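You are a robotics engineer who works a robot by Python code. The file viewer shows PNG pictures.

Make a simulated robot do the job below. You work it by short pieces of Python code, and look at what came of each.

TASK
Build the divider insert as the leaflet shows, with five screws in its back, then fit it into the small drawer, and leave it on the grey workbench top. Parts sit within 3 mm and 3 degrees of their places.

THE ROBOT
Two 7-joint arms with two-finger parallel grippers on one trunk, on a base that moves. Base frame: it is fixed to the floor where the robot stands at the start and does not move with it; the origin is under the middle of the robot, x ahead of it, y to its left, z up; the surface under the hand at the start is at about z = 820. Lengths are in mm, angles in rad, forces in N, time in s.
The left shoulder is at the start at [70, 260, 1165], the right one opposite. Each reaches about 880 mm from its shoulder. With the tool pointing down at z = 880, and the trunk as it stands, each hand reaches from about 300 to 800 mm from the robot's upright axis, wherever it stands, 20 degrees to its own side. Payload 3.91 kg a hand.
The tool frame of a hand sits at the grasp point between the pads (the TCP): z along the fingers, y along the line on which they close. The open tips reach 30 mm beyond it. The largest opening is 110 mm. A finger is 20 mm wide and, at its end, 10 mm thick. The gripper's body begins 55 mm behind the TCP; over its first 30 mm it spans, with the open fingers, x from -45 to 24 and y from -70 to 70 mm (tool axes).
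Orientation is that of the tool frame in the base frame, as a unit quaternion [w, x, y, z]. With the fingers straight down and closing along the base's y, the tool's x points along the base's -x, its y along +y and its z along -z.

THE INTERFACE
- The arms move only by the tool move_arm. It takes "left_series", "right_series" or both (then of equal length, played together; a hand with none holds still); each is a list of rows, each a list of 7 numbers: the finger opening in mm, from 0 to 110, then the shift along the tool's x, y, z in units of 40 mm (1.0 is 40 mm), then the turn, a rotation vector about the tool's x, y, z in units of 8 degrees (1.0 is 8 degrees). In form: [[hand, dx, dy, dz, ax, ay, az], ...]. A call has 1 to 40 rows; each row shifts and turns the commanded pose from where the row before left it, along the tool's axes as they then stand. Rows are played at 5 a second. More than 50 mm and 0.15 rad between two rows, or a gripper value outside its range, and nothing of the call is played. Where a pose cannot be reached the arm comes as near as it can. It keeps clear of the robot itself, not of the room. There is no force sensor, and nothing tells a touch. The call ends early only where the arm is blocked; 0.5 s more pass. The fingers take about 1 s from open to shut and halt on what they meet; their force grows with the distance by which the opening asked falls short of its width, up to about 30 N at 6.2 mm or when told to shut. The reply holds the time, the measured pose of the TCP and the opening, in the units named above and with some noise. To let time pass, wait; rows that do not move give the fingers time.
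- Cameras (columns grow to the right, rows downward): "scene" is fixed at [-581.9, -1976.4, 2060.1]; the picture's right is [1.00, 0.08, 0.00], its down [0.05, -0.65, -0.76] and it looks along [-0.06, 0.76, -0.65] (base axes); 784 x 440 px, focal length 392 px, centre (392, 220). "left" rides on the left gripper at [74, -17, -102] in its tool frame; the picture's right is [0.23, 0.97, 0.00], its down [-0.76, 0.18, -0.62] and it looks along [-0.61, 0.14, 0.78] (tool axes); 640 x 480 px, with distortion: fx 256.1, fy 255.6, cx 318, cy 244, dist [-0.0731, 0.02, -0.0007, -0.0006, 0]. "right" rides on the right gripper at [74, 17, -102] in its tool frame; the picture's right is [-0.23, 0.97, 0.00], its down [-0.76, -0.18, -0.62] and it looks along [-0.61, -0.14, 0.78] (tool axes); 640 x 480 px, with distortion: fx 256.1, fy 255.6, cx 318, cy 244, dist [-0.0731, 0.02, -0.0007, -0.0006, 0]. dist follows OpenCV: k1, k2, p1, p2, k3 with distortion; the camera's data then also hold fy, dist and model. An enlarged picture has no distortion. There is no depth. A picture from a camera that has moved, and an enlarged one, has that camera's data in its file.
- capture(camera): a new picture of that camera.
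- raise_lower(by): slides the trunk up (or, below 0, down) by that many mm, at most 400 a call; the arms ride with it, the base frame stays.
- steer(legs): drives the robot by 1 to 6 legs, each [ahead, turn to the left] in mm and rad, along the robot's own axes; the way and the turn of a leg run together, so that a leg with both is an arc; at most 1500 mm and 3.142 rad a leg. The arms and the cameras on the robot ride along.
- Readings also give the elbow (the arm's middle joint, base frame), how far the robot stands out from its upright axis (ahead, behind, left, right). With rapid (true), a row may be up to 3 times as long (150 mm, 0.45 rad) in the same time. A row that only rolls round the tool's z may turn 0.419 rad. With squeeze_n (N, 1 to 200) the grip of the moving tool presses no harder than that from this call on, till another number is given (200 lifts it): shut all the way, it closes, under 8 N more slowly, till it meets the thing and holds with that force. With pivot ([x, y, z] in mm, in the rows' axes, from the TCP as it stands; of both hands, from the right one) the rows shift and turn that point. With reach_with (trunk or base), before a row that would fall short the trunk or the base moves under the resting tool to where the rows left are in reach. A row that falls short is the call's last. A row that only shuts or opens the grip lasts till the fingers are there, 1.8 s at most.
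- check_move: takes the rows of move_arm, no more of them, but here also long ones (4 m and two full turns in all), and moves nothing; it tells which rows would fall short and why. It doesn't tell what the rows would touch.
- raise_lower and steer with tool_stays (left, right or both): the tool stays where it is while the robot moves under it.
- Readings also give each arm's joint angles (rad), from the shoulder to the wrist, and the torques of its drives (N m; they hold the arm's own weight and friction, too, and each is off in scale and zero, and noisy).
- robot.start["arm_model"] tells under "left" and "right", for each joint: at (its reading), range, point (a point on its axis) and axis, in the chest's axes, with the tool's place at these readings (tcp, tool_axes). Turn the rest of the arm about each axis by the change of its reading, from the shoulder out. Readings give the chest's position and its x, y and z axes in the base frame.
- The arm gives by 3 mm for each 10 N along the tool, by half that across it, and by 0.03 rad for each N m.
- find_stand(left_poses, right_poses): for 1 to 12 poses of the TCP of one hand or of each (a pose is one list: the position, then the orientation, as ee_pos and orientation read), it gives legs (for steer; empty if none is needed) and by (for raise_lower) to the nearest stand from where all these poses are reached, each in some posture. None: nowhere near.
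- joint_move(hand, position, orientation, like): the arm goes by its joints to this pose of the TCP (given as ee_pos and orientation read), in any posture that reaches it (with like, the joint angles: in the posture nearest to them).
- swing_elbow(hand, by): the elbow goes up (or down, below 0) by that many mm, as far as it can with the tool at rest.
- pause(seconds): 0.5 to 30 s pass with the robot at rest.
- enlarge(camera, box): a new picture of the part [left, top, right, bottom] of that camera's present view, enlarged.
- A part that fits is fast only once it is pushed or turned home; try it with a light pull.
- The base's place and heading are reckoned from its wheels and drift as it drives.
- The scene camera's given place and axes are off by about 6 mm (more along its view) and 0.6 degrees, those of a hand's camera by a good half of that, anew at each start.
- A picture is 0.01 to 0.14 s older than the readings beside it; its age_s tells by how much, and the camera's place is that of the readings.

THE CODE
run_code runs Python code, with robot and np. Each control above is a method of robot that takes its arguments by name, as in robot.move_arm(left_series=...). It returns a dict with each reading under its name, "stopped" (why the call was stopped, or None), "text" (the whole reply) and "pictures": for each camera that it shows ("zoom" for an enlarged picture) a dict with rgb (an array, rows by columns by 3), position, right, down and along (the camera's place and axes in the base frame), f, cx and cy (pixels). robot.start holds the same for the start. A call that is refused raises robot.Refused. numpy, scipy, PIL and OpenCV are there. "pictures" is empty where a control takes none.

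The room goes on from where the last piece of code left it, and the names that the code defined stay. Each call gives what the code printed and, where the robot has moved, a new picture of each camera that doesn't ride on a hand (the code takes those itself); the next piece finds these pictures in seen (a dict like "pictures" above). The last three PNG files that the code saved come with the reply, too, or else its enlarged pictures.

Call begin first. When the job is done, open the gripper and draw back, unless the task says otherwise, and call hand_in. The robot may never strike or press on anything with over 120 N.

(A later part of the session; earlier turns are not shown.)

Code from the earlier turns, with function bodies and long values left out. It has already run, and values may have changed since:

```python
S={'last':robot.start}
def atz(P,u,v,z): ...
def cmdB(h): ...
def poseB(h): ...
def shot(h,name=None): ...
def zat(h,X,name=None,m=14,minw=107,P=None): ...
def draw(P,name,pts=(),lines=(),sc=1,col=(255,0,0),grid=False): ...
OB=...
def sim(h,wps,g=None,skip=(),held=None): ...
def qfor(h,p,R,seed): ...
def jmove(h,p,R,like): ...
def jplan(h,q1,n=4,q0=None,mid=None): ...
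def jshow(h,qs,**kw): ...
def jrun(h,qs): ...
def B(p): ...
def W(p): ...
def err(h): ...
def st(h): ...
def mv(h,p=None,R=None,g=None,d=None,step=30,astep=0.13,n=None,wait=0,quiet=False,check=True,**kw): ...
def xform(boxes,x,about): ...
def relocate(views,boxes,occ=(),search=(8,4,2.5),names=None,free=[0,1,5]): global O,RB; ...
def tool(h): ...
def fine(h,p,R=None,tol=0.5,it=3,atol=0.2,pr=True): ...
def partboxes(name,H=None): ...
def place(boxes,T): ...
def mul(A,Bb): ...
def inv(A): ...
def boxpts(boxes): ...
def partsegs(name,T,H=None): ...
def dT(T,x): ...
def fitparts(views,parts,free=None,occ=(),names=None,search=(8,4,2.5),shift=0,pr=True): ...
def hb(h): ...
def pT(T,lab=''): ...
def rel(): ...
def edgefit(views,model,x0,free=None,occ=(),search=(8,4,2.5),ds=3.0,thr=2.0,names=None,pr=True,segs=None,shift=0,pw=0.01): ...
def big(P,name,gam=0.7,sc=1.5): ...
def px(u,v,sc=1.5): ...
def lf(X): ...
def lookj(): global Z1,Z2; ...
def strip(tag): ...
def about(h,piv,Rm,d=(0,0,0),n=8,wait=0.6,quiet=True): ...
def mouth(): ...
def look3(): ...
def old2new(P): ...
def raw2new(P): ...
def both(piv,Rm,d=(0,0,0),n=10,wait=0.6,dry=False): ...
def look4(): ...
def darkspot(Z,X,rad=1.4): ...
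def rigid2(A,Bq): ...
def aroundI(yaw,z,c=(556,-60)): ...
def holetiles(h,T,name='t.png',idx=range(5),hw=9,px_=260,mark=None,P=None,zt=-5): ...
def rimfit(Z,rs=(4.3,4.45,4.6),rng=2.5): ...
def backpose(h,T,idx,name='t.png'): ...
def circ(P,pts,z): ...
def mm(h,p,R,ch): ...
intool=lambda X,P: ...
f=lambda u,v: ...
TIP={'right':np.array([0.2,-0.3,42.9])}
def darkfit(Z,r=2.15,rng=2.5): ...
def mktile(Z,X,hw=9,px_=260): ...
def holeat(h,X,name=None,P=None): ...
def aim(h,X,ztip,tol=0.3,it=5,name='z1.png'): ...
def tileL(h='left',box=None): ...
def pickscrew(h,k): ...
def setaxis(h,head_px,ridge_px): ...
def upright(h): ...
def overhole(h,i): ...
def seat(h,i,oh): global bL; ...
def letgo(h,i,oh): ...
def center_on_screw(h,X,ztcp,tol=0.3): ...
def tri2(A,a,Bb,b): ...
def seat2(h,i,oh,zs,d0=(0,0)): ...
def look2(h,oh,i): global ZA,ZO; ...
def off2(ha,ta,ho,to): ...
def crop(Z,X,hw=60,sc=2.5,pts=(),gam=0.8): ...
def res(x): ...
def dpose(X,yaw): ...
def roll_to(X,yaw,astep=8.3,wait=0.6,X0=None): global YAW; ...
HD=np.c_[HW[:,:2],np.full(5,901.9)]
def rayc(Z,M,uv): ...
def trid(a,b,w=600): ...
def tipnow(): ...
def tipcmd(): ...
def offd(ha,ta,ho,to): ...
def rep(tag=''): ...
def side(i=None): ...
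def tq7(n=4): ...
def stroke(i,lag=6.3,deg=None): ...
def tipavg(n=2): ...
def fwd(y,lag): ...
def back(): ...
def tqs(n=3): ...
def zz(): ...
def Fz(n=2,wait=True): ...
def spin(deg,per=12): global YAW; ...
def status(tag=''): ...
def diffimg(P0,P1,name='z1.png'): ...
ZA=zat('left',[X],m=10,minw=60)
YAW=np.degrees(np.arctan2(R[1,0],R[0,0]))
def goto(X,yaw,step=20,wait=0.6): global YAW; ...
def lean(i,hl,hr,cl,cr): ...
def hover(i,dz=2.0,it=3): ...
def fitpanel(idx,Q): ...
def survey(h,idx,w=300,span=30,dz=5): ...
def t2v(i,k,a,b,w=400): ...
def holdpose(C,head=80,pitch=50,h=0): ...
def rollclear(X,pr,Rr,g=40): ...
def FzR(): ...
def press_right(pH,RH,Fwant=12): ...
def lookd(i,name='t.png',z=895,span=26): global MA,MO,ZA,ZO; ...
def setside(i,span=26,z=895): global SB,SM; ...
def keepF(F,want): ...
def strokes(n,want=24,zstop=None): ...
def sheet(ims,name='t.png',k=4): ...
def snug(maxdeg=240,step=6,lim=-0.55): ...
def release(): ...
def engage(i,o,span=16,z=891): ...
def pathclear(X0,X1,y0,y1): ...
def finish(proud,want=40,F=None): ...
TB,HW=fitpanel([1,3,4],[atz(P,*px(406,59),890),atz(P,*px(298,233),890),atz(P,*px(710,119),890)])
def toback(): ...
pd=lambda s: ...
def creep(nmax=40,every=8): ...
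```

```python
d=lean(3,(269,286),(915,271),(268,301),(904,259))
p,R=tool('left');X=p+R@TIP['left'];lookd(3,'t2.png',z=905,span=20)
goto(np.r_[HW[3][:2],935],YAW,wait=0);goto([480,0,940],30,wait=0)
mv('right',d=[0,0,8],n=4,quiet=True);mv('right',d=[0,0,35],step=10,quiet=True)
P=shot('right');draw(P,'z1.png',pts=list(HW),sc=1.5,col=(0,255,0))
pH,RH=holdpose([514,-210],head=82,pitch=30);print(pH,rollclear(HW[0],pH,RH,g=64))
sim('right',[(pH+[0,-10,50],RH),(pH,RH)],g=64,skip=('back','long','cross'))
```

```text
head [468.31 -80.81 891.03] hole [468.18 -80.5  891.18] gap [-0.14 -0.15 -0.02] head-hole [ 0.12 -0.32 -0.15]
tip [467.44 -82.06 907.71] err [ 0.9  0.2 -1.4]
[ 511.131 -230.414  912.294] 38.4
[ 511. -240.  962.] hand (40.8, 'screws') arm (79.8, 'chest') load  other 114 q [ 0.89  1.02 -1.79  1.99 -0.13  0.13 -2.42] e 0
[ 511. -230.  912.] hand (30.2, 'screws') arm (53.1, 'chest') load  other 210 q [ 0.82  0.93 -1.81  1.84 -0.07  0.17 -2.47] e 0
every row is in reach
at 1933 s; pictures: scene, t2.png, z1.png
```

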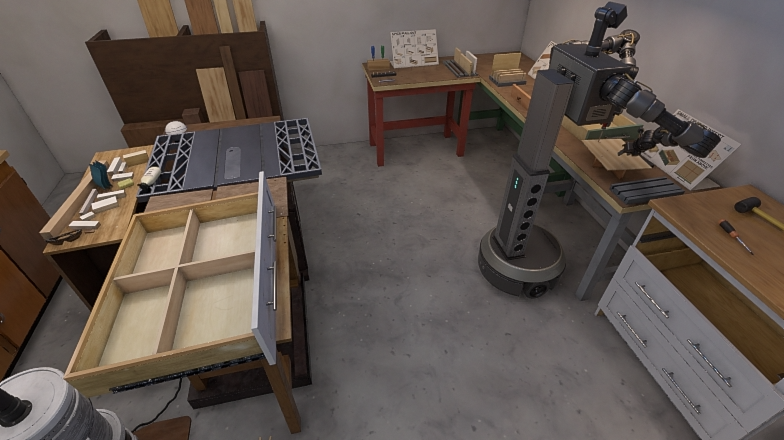

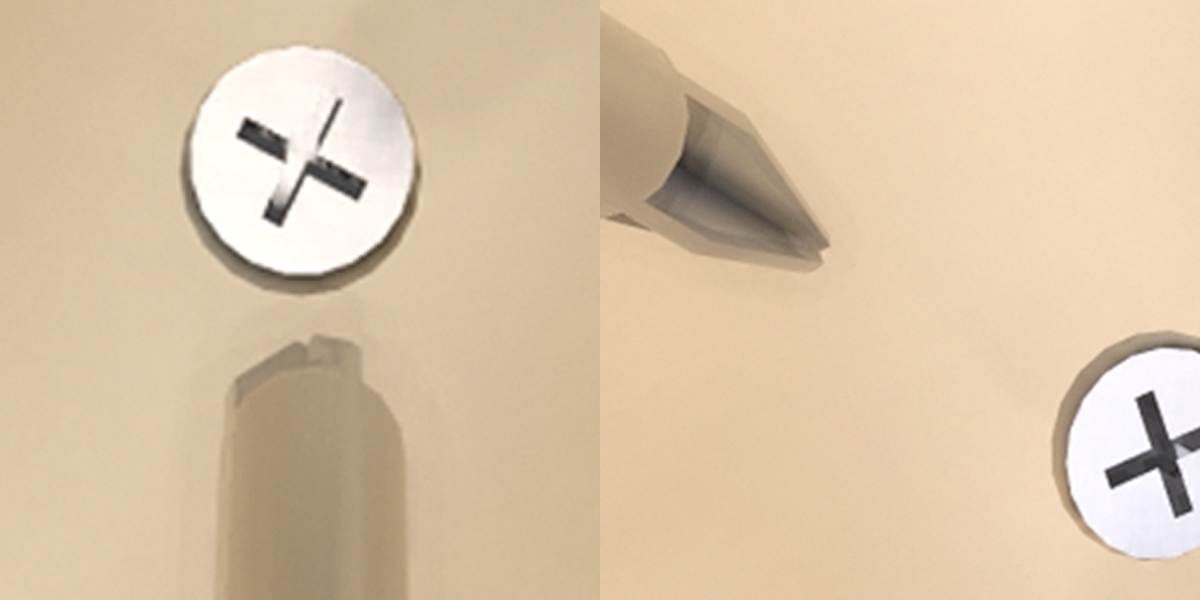

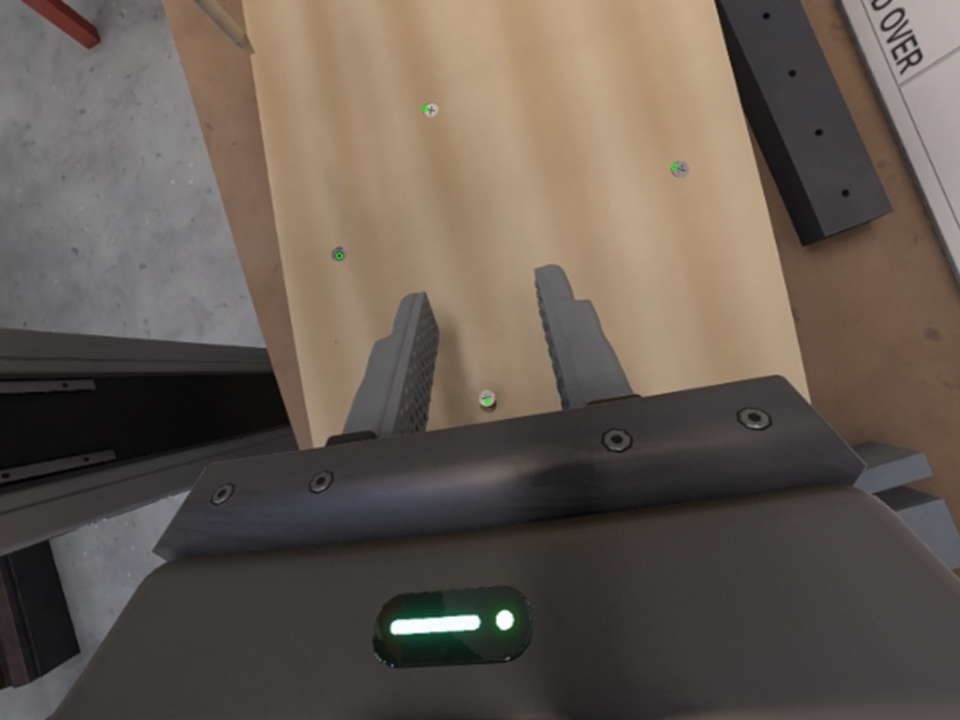

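```python
A_,B_=trid((312,352),(820,254));tp=intool((A_+B_)/2,ZA);print(tp);TIP['left']=np.array([tp[0],tp[1],135.2])
TB,HW=fitpanel([1,3,4],[atz(P,*px(431,110),890),atz(P,*px(339,255),890),atz(P,*px(680,169),890)]);print(HW.round(1))
OB['back']=[(TB[0]+[0,0,2.5],TB[1],np.array([330.,250,5]))];OB['screws']=[(np.r_[HW[0][:2],897],np.eye(3),np.array([14,14,15.]))]
C0=HW[0]+TB[1][:,0]*27;pH,RH=holdpose(C0[:2],head=82,pitch=30);print(C0,pH)
mv('right',pH+[0,-5,50],RH,g=64,step=15,quiet=True)
def press_right(pH,RH,Fwant=12,g=40):
    mv('right',pH+[0,0,10],RH,g=g,step=8,wait=0.5,quiet=True);v0,J=FzR();z0=tool('right')[0][2]-cmdB('right')[0][2]
    for k in range(10):
        mv('right',d=[0,0,-4 if k==0 else -1.6],n=2,quiet=True);v,J=FzR();F=-(v-v0)@J/(J@J);p=tool('right')[0];lag=p[2]-cmdB('right')[0][2]-z0
        print('  z',p[2].round(1),'lag',lag.round(1),'F',F.round(1))
        if F>Fwant or lag>6: break
press_right(pH,RH,11,g=64);P=shot('right');draw(P,'z1.png',pts=list(HW),sc=1.5,col=(0,255,0))
```

```text
[  0.273  -0.15  135.132]
yaw -98.64 [562.  -64.2] res [[-0.2, 0.1], [0.2, 0.0], [0.0, -0.1]]
[[ 518.5 -184.   890. ]
 [ 542.5  -25.8  890. ]
 [ 556.8   68.1  890. ]
 [ 468.5  -80.3  890. ]
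 [ 646.5 -107.3  890. ]]
[ 514.434 -210.685  890.   ] [ 511.565 -231.099  912.294]
  z 918.9 lag -0.1 F -0.3
  z 917.9 lag 0.4 F 0.3
  z 916.6 lag 0.8 F 0.1
  z 915.8 lag 1.5 F 0.2
  z 913.8 lag 1.1 F -0.5
  z 913.2 lag 2.2 F 4.0
  z 913.1 lag 3.7 F 5.4
  z 912.7 lag 4.9 F 11.0
  z 912.7 lag 6.5 F 12.9
at 1952 s; pictures: scene, z1.png
```

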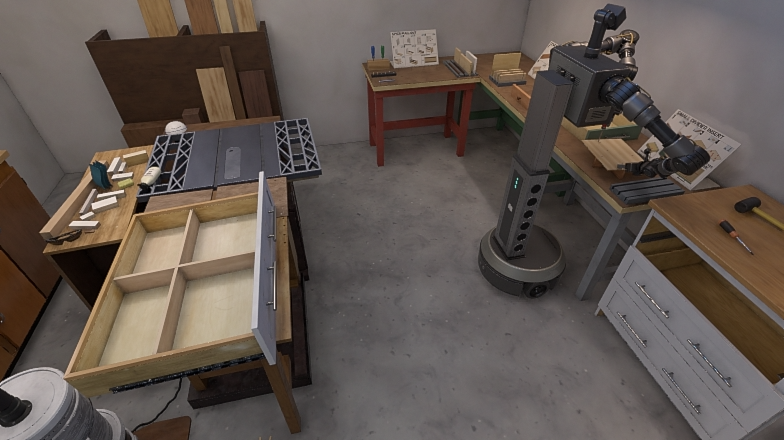

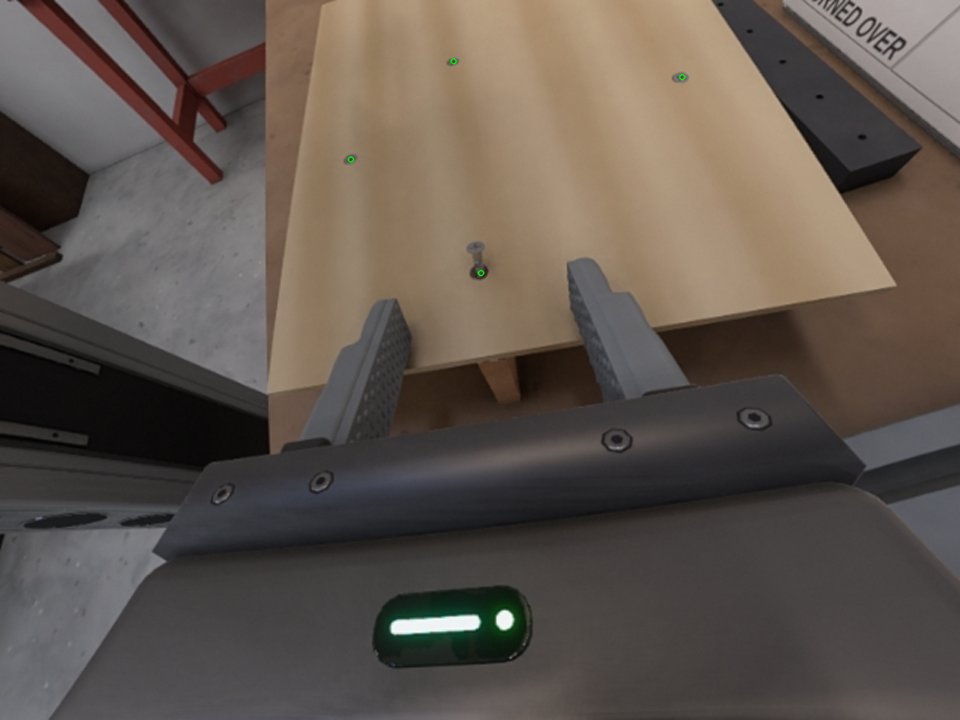

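```python
print(pathclear([480,0,940],np.r_[HW[0][:2],925],30,90),rollclear(HW[0],*poseB('right'),g=64))
sim('left',[dpose(np.r_[HW[0][:2],925],90),dpose(np.r_[HW[0][:2],890],115),dpose(np.r_[HW[0][:2],890],0),dpose(np.r_[HW[0][:2],890],-175)],g=27)
goto(np.r_[HW[0][:2]+[0,2],921],90);T0=tqs(4);lookd(0,span=30);st('left')
```

```text
47.4 37.0
[ 519. -184. 1060.] hand (126.8, 'screws') arm (290.9, 'screws') load  other 69 q [ 1.58 -0.3  -1.75  1.6  -1.37 -0.    1.9 ] e 0.026
[ 519. -184. 1025.] hand (92.0, 'screws') arm (255.7, 'screws') load  other 51 q [ 1.48 -0.3  -1.78  1.55 -1.37 -0.08  2.29] e 0.028
[ 518. -184. 1025.] hand (92.0, 'screws') arm (255.7, 'screws') load  other 43 q [ 1.48 -0.3  -1.78  1.55 -1.37 -0.08  0.28] e 0.028
[ 519. -184. 1025.] hand (92.0, 'screws') arm (255.7, 'screws') load  other 42 q [ 1.48 -0.3  -1.78  1.55 -1.37 -0.08 -2.78] e 0.028
every row is in reach
tip [ 519.79 -180.89  919.47] err [ 0.6  0.4 -1.6]
L B [ 519.2 -181.9 1054.6] x [-0.  1.  0.] z [-0.001  0.004 -1.   ] w 27.2 err [ 0.6  0.4 -1.6] [0.25 0.05 0.03] q [ 1.64 -0.34 -1.85  1.59 -1.27  0.06  1.92]
at 1957 s; pictures: scene, t.png
```

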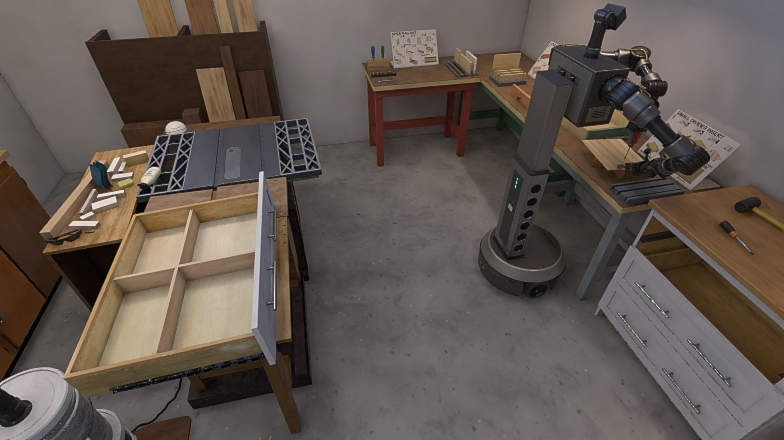

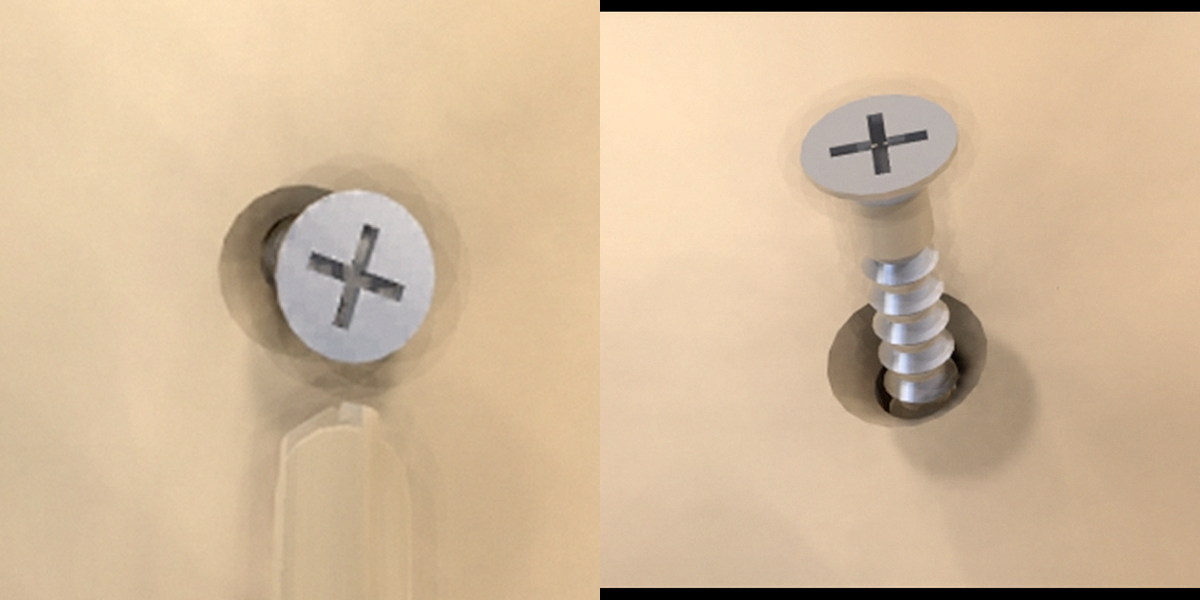

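```python
d=lean(0,(356,277),(879,143),(303,270),(907,359));spin(-4,per=4);hover(0,2.5);lookd(0,span=26,z=898)
```

```text
head [ 520.45 -180.24  902.19] hole [ 518.6  -183.91  890.21] gap [0.6  0.03 0.03] head-hole [ 1.9   3.67 11.98]
tip [ 520.22 -180.07  904.14] err [ 1.1  0.4 -2.8]
at 1961 s; pictures: scene, t.png
```

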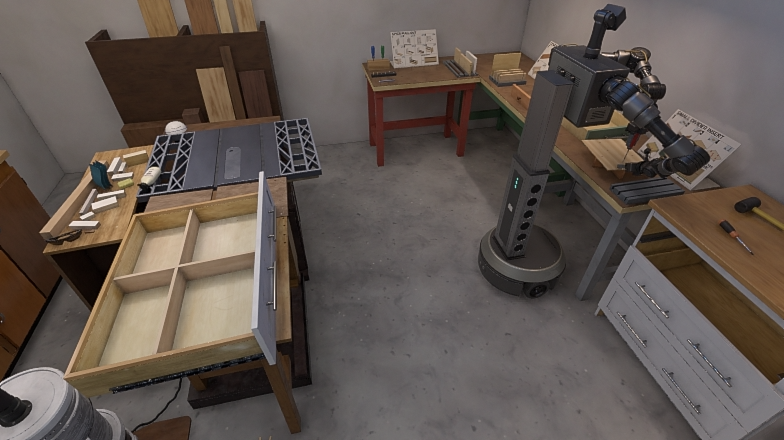

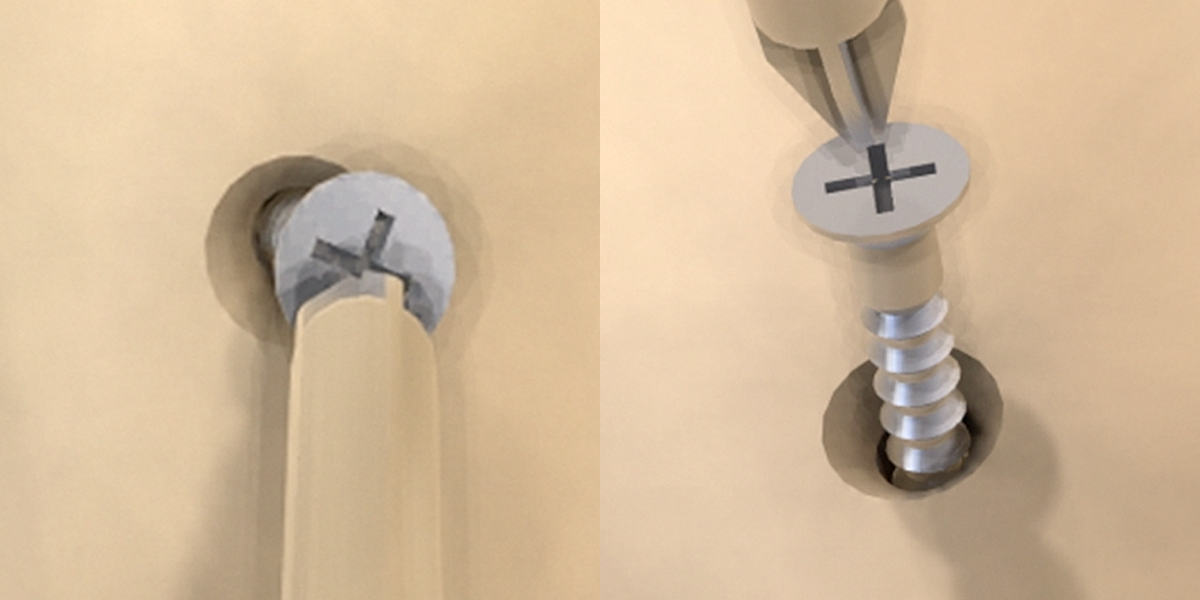

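```python
o=offd((364,268),(364,293),(880,178),(871,141));free=tipnow()-tipcmd()
setside(0,span=28,z=896);u_=-d[:2]/np.linalg.norm(d[:2])
mv('left',d=np.r_[-o[:2]+0.1*u_,-1.4-o[2]],n=2,wait=0.6,quiet=True);ims=[side()]
for k in range(3):
    mv('left',d=np.r_[1.2*u_,-0.25],n=2,wait=0.6,quiet=True);ims.append(side());print(tipnow().round(1),(tipnow()-tipcmd()-free).round(1))
sheet(ims,'t2.png');lookd(0,span=26,z=896)
```

```text
head [ 520.46 -180.58  902.09] tip-head [ 0.05 -0.2   2.61] [ 0.1  -0.2   2.61] tip in tool [ -0.45   0.1  134.64]
[ 519.1 -181.3  901.6] [-0.4 -0.3  1.8]
[ 518.4 -180.9  901.7] [-0.6  1.1  2.1]
[ 517.9 -183.7  899.9] [-0.5 -0.6  0.5]
tip [ 517.9  -183.73  899.87] err [ 1.4 -0.4 -1.9]
at 1966 s; pictures: scene, t2.png, t.png
```

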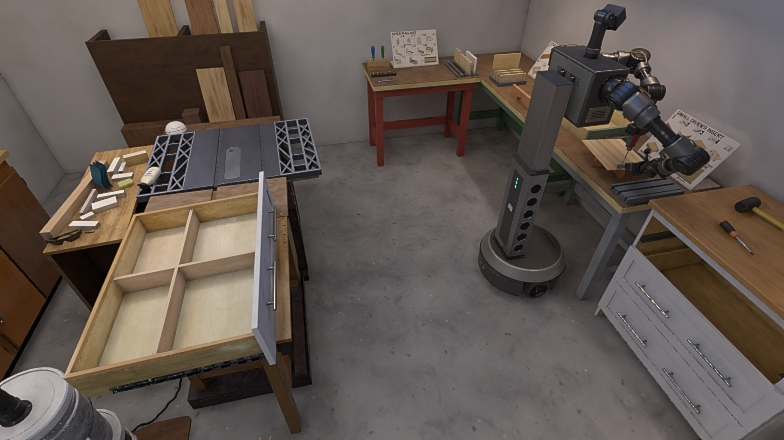

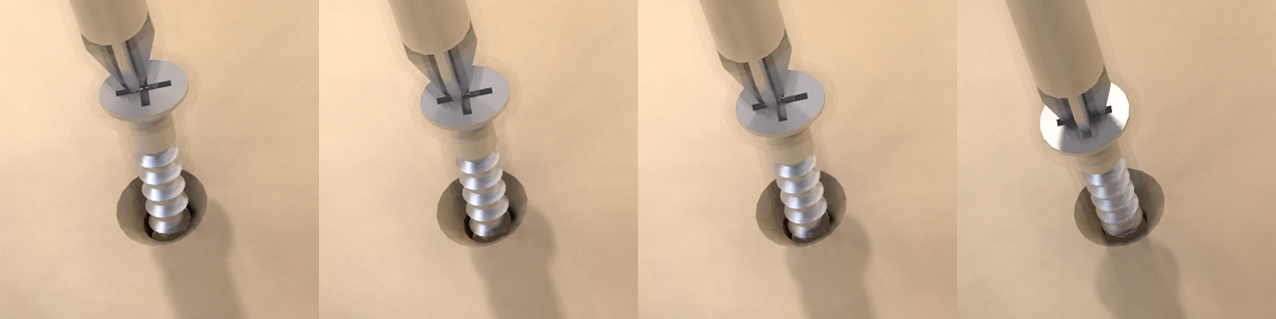

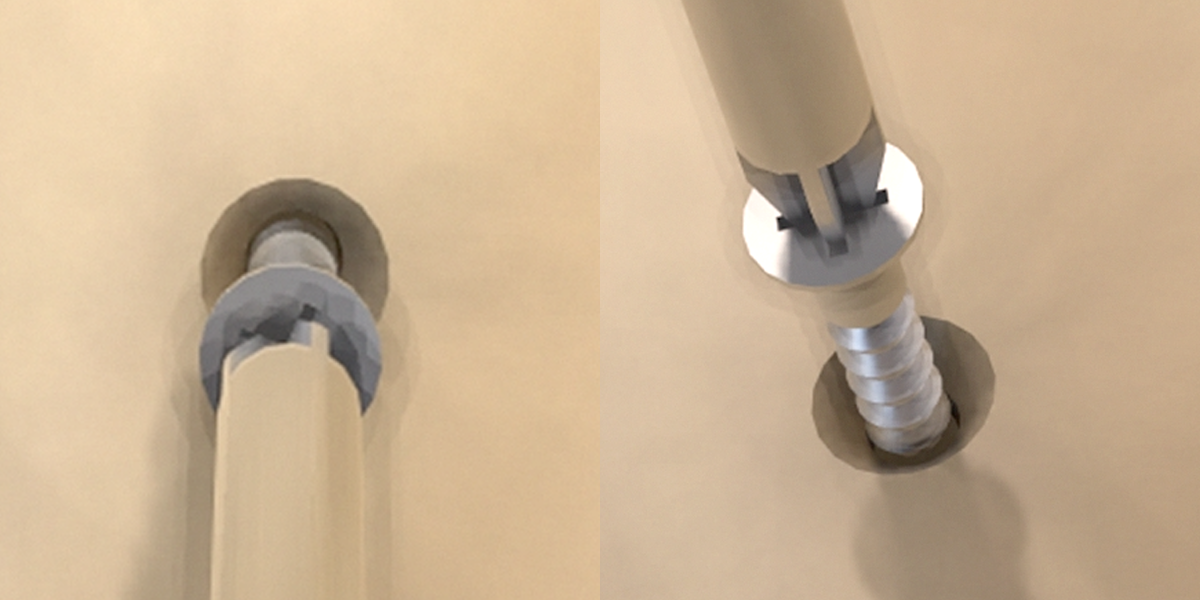

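```python
d=lean(0,(290,361),(832,210),(295,274),(903,394));ims=[side()]
tp=intool(HD[0]-[0,0,2.6],ZA);print(tp);TIP['left']=np.array([(tp[0]-0.3)/2,(tp[1]+0.1)/2,135.0])
mv('left',d=np.r_[np.array([-0.2,-0.3])-d[:2],-2.4],n=3,quiet=True);status()
for k in range(3):
    spin(88,per=8);status();ims.append(side())
sheet(ims)
```

```text
head [ 518.2  -184.18  903.62] hole [ 518.58 -184.49  890.62] gap [1.15 0.11 0.08] head-hole [-0.39  0.31 12.99]
[ -0.193   0.123 134.05 ]
 yaw 94 tip [ 518.1 -184.2  900.3] tip-cmd [0.9 0.5 0.3] F 7.6 tq 0.01 rollerr -0.09
 yaw 6 tip [ 519.1 -184.4  899.4] tip-cmd [ 1.8  0.4 -0.6] F 10.3 tq -0.06 rollerr 0.18
 yaw -82 tip [ 518.3 -184.4  898.7] tip-cmd [ 1.   0.3 -1.4] F 7.2 tq 0.01 rollerr 0.1
 yaw -170 tip [ 518.8 -183.5  898.6] tip-cmd [ 1.5  1.3 -1.4] F 6.6 tq -0.03 rollerr 0.05
at 1978 s; pictures: scene, t.png
```

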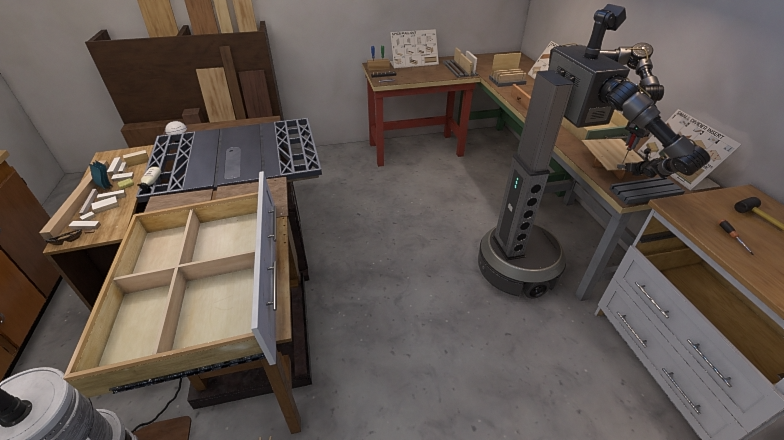

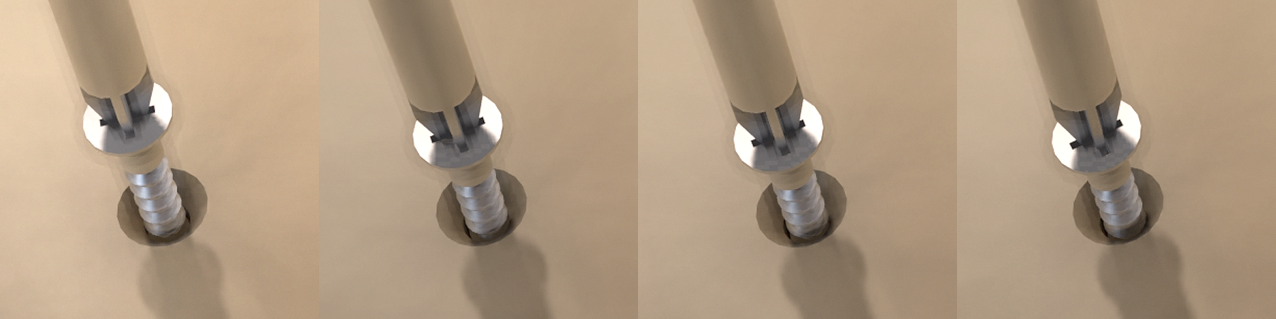

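```python
ims=strokes(2,want=24)+strokes(3,want=32);sheet(ims,k=5);st('left');lookd(0,'t2.png',z=891,span=18)
```

```text
yaw -170 tip [ 518.7 -183.5  898.6] tip-cmd [ 1.4  1.3 -1.4] F 6.0 tq -0.02 rollerr 0.27
 yaw -178 tip [ 518.  -184.9  896.7] tip-cmd [ 0.7 -0.1 -0.1] F 12.3 tq -0.18 rollerr 0.41
 yaw -171 tip [ 518.  -184.2  895.6] tip-cmd [0.7 0.6 1.9] F 19.3 tq -0.12 rollerr 1.05
 yaw -171 tip [ 518.  -184.2  895.6] tip-cmd [0.7 0.6 1.9] F 19.6 tq -0.06 rollerr 1.05
 yaw -171 tip [ 518.8 -184.6  894. ] tip-cmd [1.5 0.2 3.6] F 26.2 tq -0.18 rollerr 0.76
 yaw -171 tip [ 518.8 -184.4  892.9] tip-cmd [1.5 0.3 4.2] F 28.0 tq -0.24 rollerr 1.08
 yaw -172 tip [ 518.3 -184.5  892.3] tip-cmd [1.1 0.2 4.9] F 30.1 tq -0.27 rollerr 1.07
L B [ 517.7 -184.2 1027.3] x [-0.99 -0.16  0.  ] z [-0.002  0.004 -1.   ] w 27.1 err [0.7 0.7 4.8] [0.24 0.1  1.07] q [ 1.72 -0.4  -2.03  1.59 -1.05  0.13 -2.56]
tip [ 518.34 -184.51  892.34] err [0.7 0.7 4.8]
at 2034 s; pictures: scene, t.png, t2.png
```

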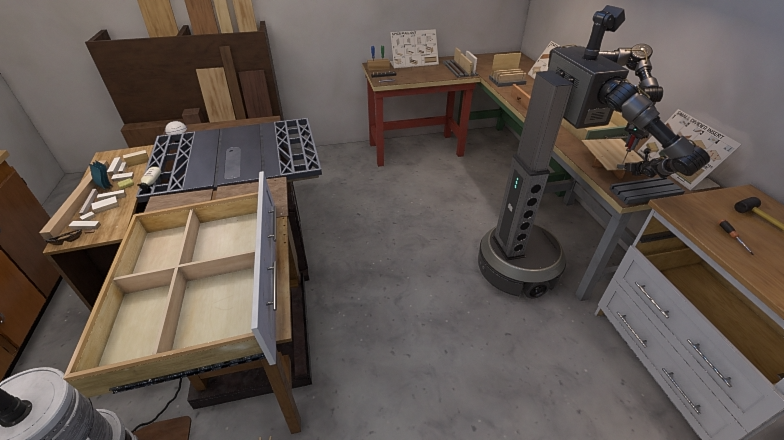

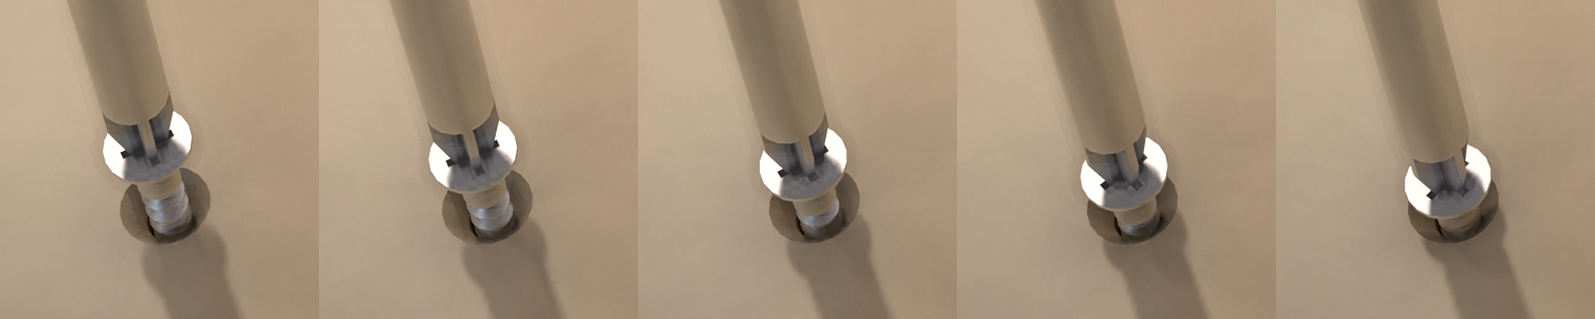

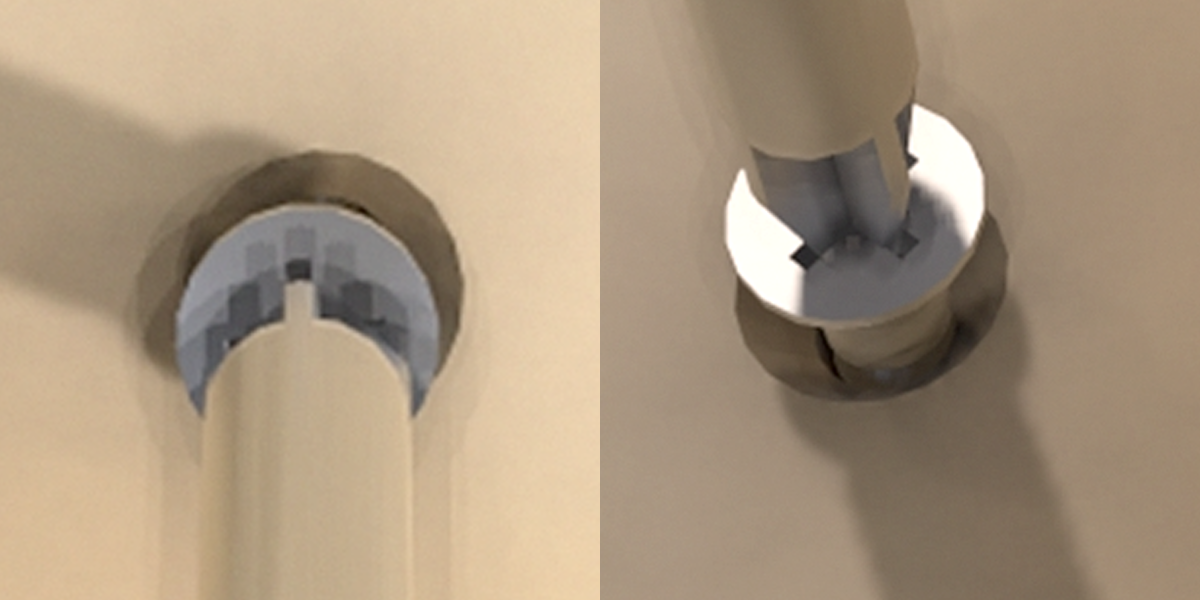

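```python
d=lean(0,(307,341),(855,209),(323,295),(871,284))
mv('right',d=[0,0,-2],n=2,quiet=True)
ims=strokes(1,want=38);setside(0,span=18,z=891);finish(d[2]-1.6,want=40);P0=shot('right');creep(45);P1=shot('right');diffimg(P0,P1)
```

```text
head [ 518.14 -184.48  895.89] hole [ 518.   -184.    891.63] gap [0.03 0.01 0.01] head-hole [ 0.18 -0.47  4.27]
 yaw -172 tip [ 518.2 -184.7  892.3] tip-cmd [1.  0.1 4.8] F 30.3 tq -0.19 rollerr 1.07
 yaw -172 tip [ 518.2 -184.7  889.9] tip-cmd [1.  0.  4.8] F 30.8 tq -0.31 rollerr 1.14
bulk 376
  q -0.33
  q -0.3
  q -0.32
  q -0.39
  q -0.34
 yaw -4 tip [ 518.7 -184.5  888.1] tip-cmd [1.4 0.2 5.6] F 31.7 tq -0.34 rollerr 1.15
turned 264 [-0.36, -0.26, -0.33, -0.34, -0.34, -0.36, -0.38, -0.44, -0.52, -0.49, -0.49, -0.27, -0.23, -0.36, -0.24, -0.35, -0.33, -0.41, -0.21, -0.31, -0.39, -0.45, -0.4, -0.32, -0.32, -0.28, -0.28, -0.25, -0.35, -0.01, -0.01, -0.41, -0.41, -0.37, -0.37, -0.4, -0.26, -0.33, -0.37, -0.42, -0.33, -0.73, -0.63, -0.46, -0.15] w 27.3
 yaw 20 tip [ 519.6 -184.8  887.7] tip-cmd [ 2.4 -0.1  5.3] F 29.9 tq -0.11 rollerr 0.75
at 2114 s; pictures: scene, t.png, z1.png
```

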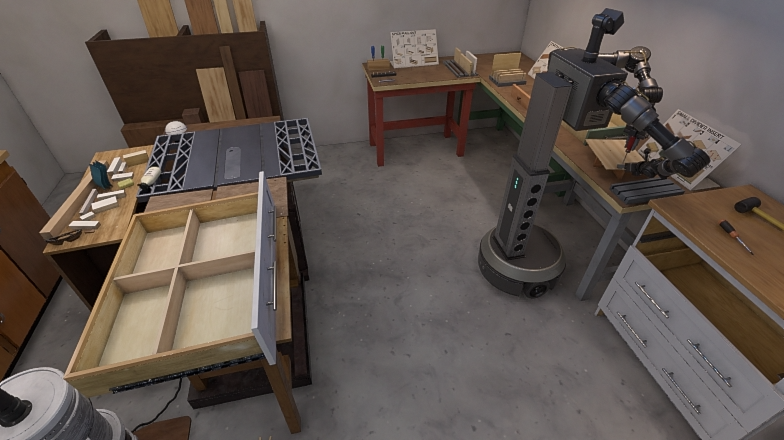

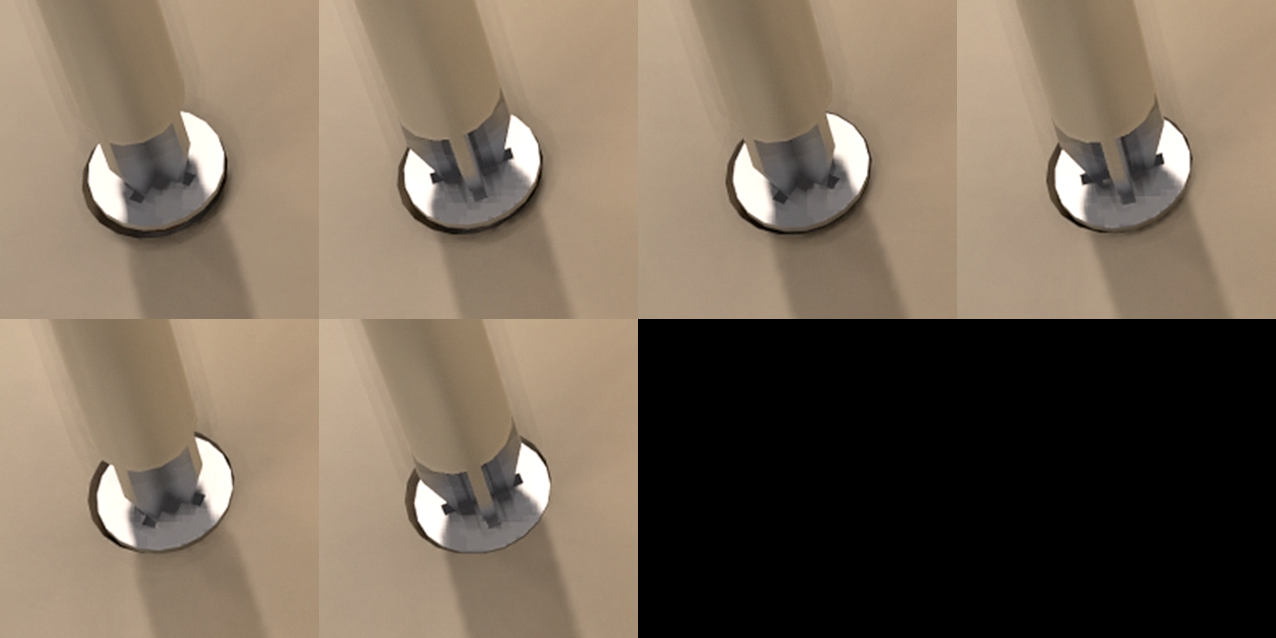

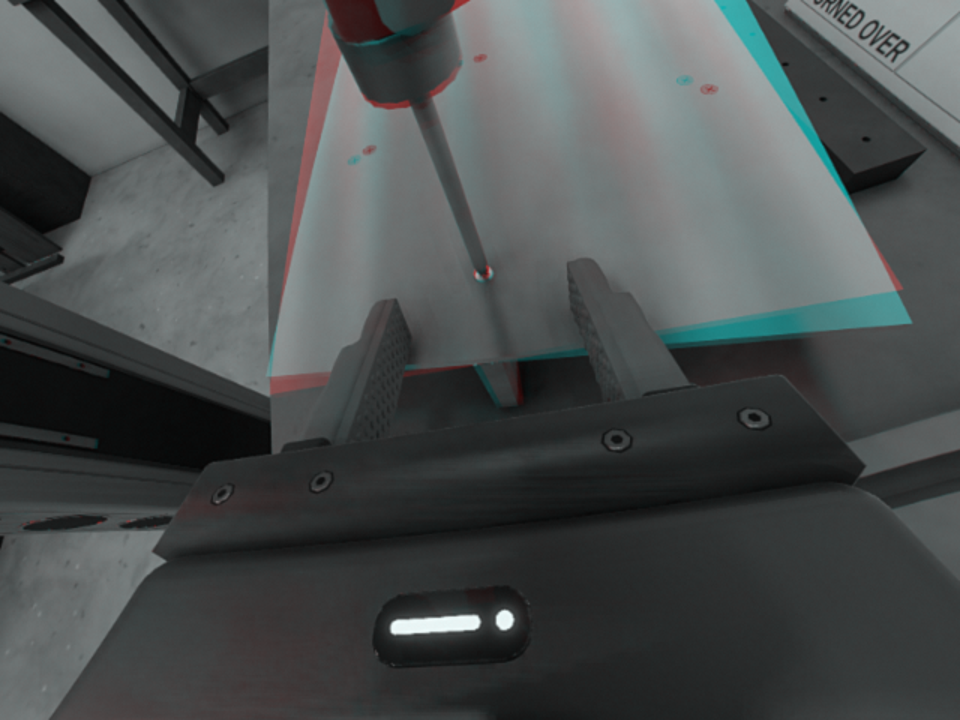

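```python
spin(-8,per=8);mv('left',d=[0,0,4],n=4,quiet=True)
P=shot('right');TB,HW=fitpanel([0,1,3,4],[atz(P,*px(483,273),890),atz(P,*px(479,58),890),atz(P,*px(369,150),890),atz(P,*px(709,89),890)]);print(HW.round(1))
OB['back']=[(TB[0]+[0,0,2.5],TB[1],np.array([330.,250,5]))];OB['screws']=[]
mv('right',d=[0,0,9],n=4,quiet=True);mv('right',d=[0,-25,15],step=8,quiet=True)
C4=HW[4]+TB[1][:,1]*4;pH,RH=holdpose(C4[:2],head=88,pitch=45);print(pH,rollclear(HW[0],pH,RH))
p_,R_=cmdB('right');sim('right',[(np.array([650,-260,945.]),R_),(pH+[0,0,40],RH),(pH,RH)],g=40,skip=('back','long','cross','screws'))
```

```text
yaw -104.02 [571.9 -69.5] res [[-0.3, -0.9], [0.4, 0.5], [-0.7, 0.3], [0.6, 0.1]]
[[ 517.3 -184.7  890. ]
 [ 556.1  -29.5  890. ]
 [ 579.1   62.7  890. ]
 [ 477.3  -76.8  890. ]
 [ 651.9 -120.4  890. ]]
[ 647.543 -133.564  916.87 ] 28.8
[ 650. -260.  945.] hand (52.9, 'chest') arm (44.0, 'chest') load  other 48 q [ 1.07  0.87 -1.74  1.58 -0.27  0.43 -2.3 ] e 0
[ 648. -134.  957.] hand (73.1, 'chest') arm (65.4, 'chest') load  other 41 q [ 1.23  0.57 -1.78  1.66 -0.52  0.09 -2.13] e 0
[ 648. -134.  917.] hand (67.2, 'strip') arm (144.5, 'rack') load  other 39 q [ 1.17  0.54 -1.8   1.56 -0.47  0.11 -2.19] e 0
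every row is in reach
at 2119 s; pictures: scene
```

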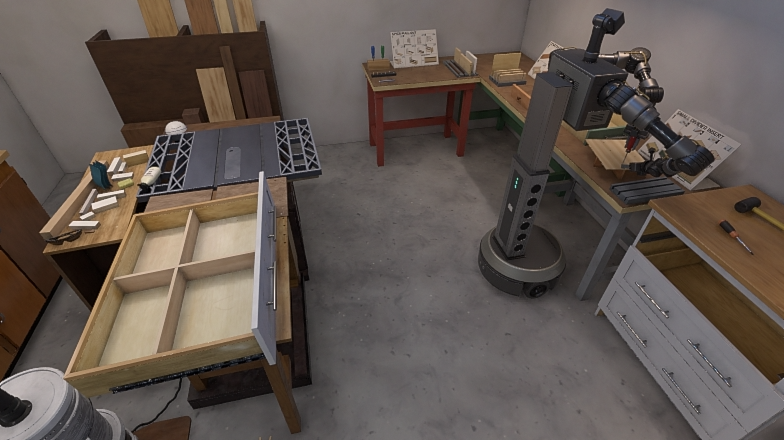

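```python
pH,RH=holdpose((HW[4]-TB[1][:,1]*3)[:2],head=88,pitch=45)
mv('right',[655,-260,945],R_,g=30,step=15,quiet=True);mv('right',pH+[0,0,40],RH,step=15,quiet=True);press_right(pH,RH,11,g=30);mv('right',d=[0,0,-4],n=4,quiet=True)
print(rollclear(HW[0],*poseB('right'),g=30));status();P0=shot('right');big(P0,'z1.png')
ZA=zat('left',[HW[0]],m=10,minw=60);big(ZA,'z2.png')
```

```text
z 923.1 lag -0.5 F -0.0
  z 921.5 lag -0.5 F 0.5
  z 920.1 lag -0.3 F 0.1
  z 918.3 lag -0.5 F 0.2
  z 917.8 lag 0.6 F 1.8
  z 917.9 lag 2.3 F 4.2
  z 918.0 lag 4.0 F 7.0
  z 918.2 lag 5.8 F 10.2
  z 917.6 lag 6.8 F 13.0
37.5
 yaw 28 tip [ 518.9 -184.8  887.6] tip-cmd [ 1.6 -0.1  1.2] F 17.1 tq 0.09 rollerr 0.44
at 2144 s; pictures: scene, z1.png, z2.png
```

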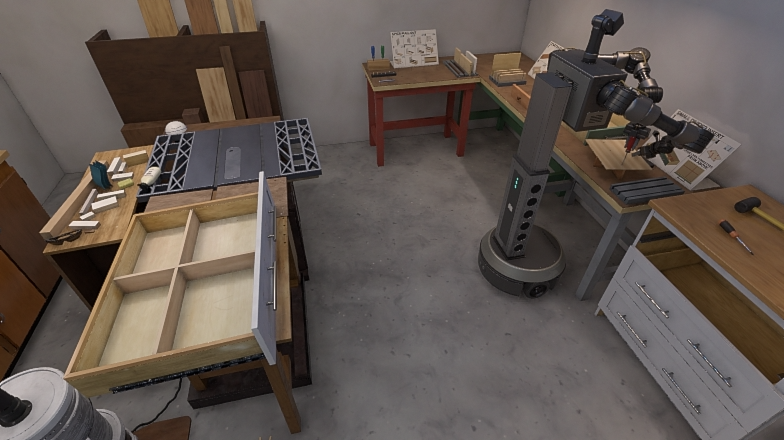

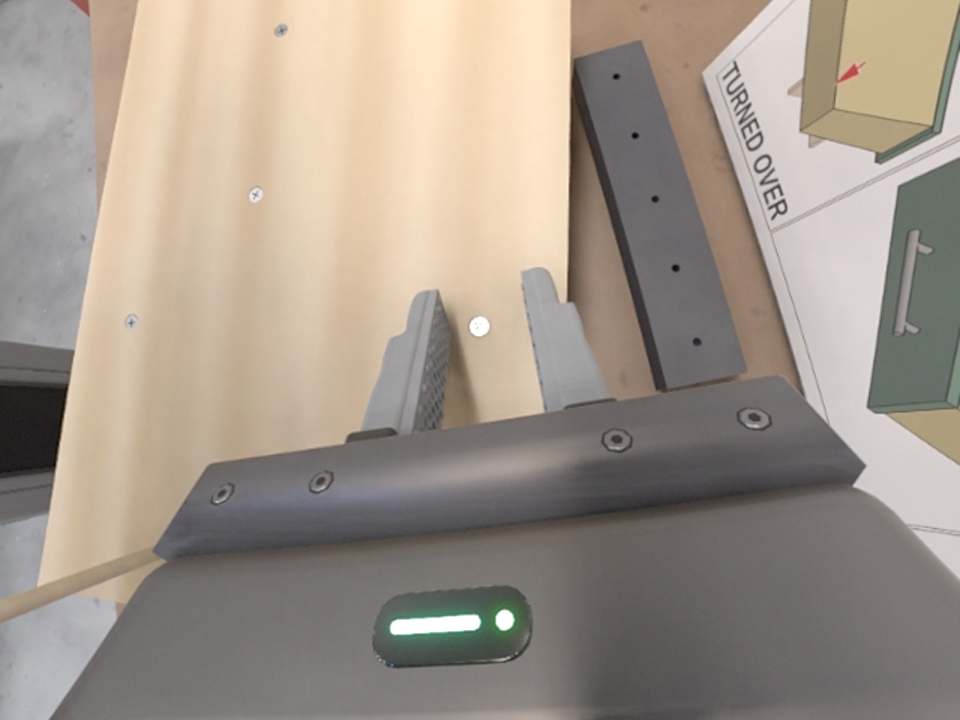

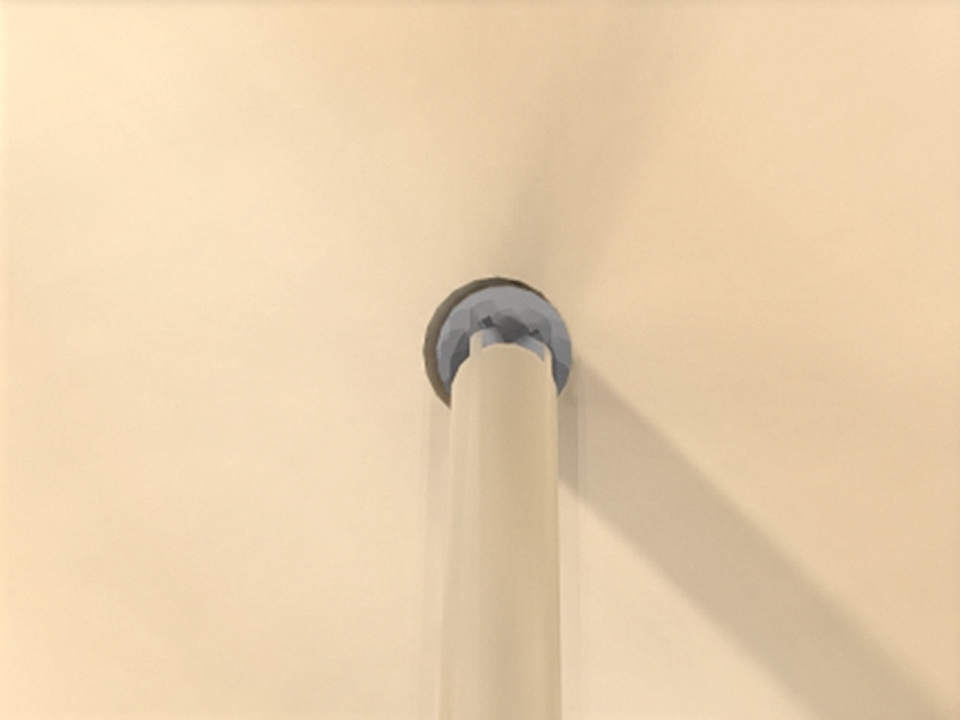

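```python
side_old=side
def side(i=None):
    Z=zat('left',[HW[0]],m=10,minw=60);return crop(Z,HW[0],80,2)[0][:319,:319]
mv('left',d=[0,0,-5.6],n=4,quiet=True);status();creep(14,every=3);P1=shot('right');diffimg(P0,P1)
```

```text
yaw 28 tip [ 518.2 -184.8  887.5] tip-cmd [ 0.9 -0.1  6.7] F 31.5 tq 0.01 rollerr 0.44
turned 36 [-0.04, 0.01, -0.23, -0.46, -0.64, -0.73, -0.83] w 27.2
 yaw -9 tip [ 517.8 -184.9  887.9] tip-cmd [ 0.6 -0.2  7.1] F 32.8 tq -0.76 rollerr 2.04
at 2157 s; pictures: scene, t.png, z1.png
```

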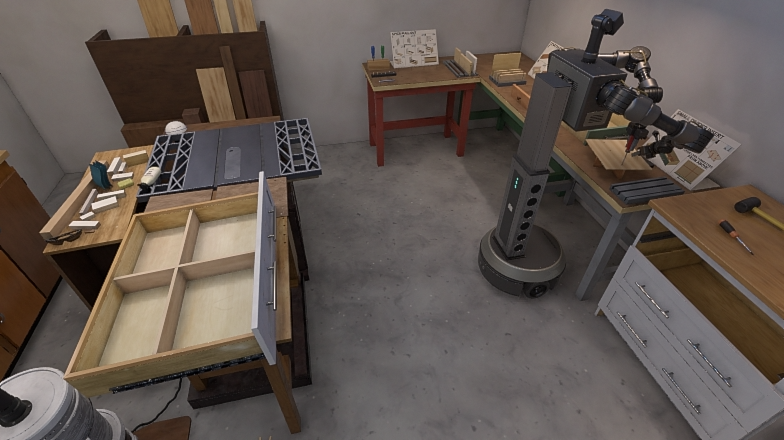

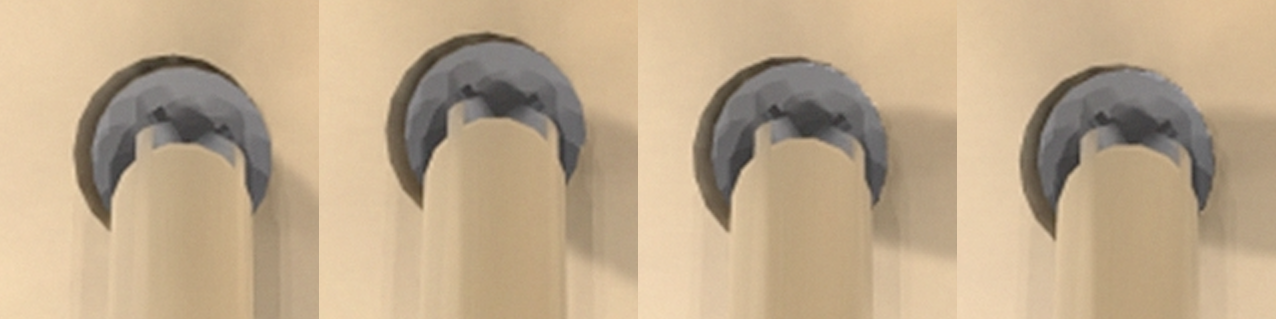

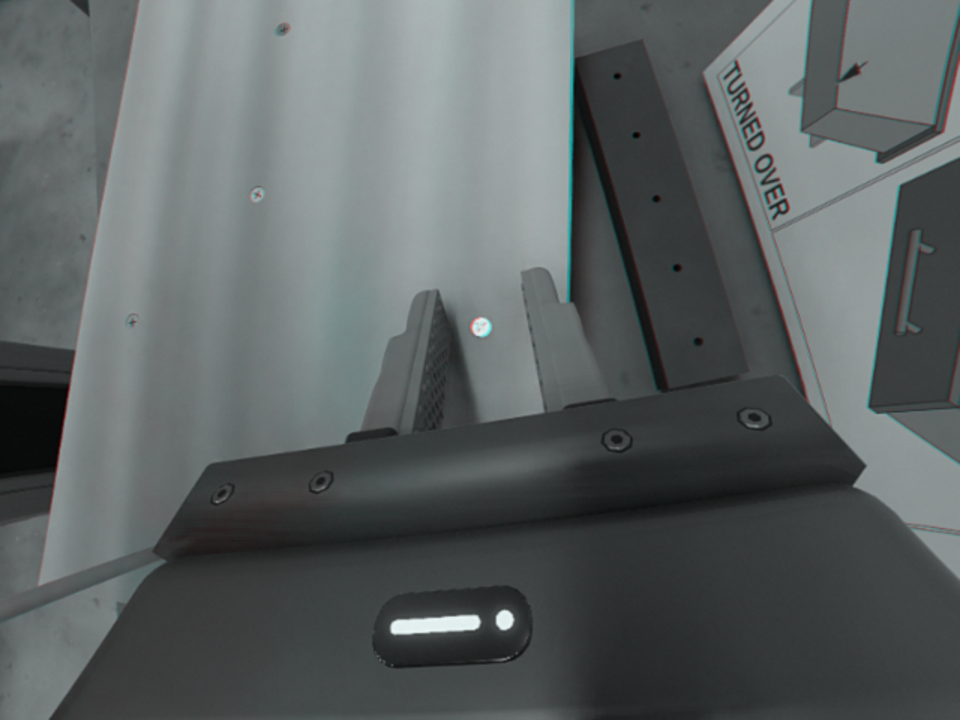

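```python
spin(3.2,per=3.2);print(Fz(3),S['last']['left_width']);release();side=side_old
mv('right',d=[0,0,13],n=6,quiet=True);mv('right',d=[0,0,30],step=10,quiet=True)
p_,R_=holdpose([640,-250],head=100,pitch=32);pw_=p_+[0,0,45]
sim('right',[(pw_,R_),(pw_+[-90,-40,0],holdpose([0,0],head=88,pitch=32)[1])],g=30)
```

```text
(np.float64(31.823331655077077), np.float64(-0.6866666666666665)) 27.2
[ 643. -270.  958.] hand (31.8, 'back') arm (67.6, 'chest') load  other 43 q [ 1.23  0.78 -1.84  1.45 -0.49  0.71 -2.51] e 0
[ 553. -310.  958.] hand (43.6, 'back') arm (54.8, 'chest') load  other 92 q [ 1.08  1.09 -1.8   1.84 -0.33  0.42 -2.44] e 0
every row is in reach
at 2166 s; pictures: scene
```

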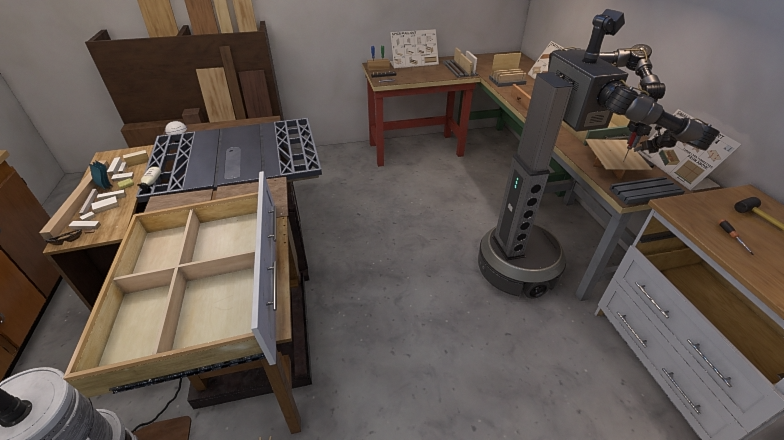

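```python
mv('right',pw_,R_,step=15,quiet=True);mv('right',pw_+[-90,-40,0],holdpose([0,0],head=88,pitch=32)[1],step=15,wait=0.6);lookd(0,z=890,span=16)
```

```text
R B [ 555.7 -308.2  959.7] x [0.02 0.53 0.85] z [ 0.027  0.845 -0.534] w 30.3 err [2.3 1.3 1.7] [-0.28 -0.08  0.25] q [ 1.07  1.09 -1.78  1.85 -0.35  0.41 -2.44]
tip [ 519.63 -184.23  907.41] err [ 3.6 -1.  -3.1]
at 2172 s; pictures: scene, t.png
```

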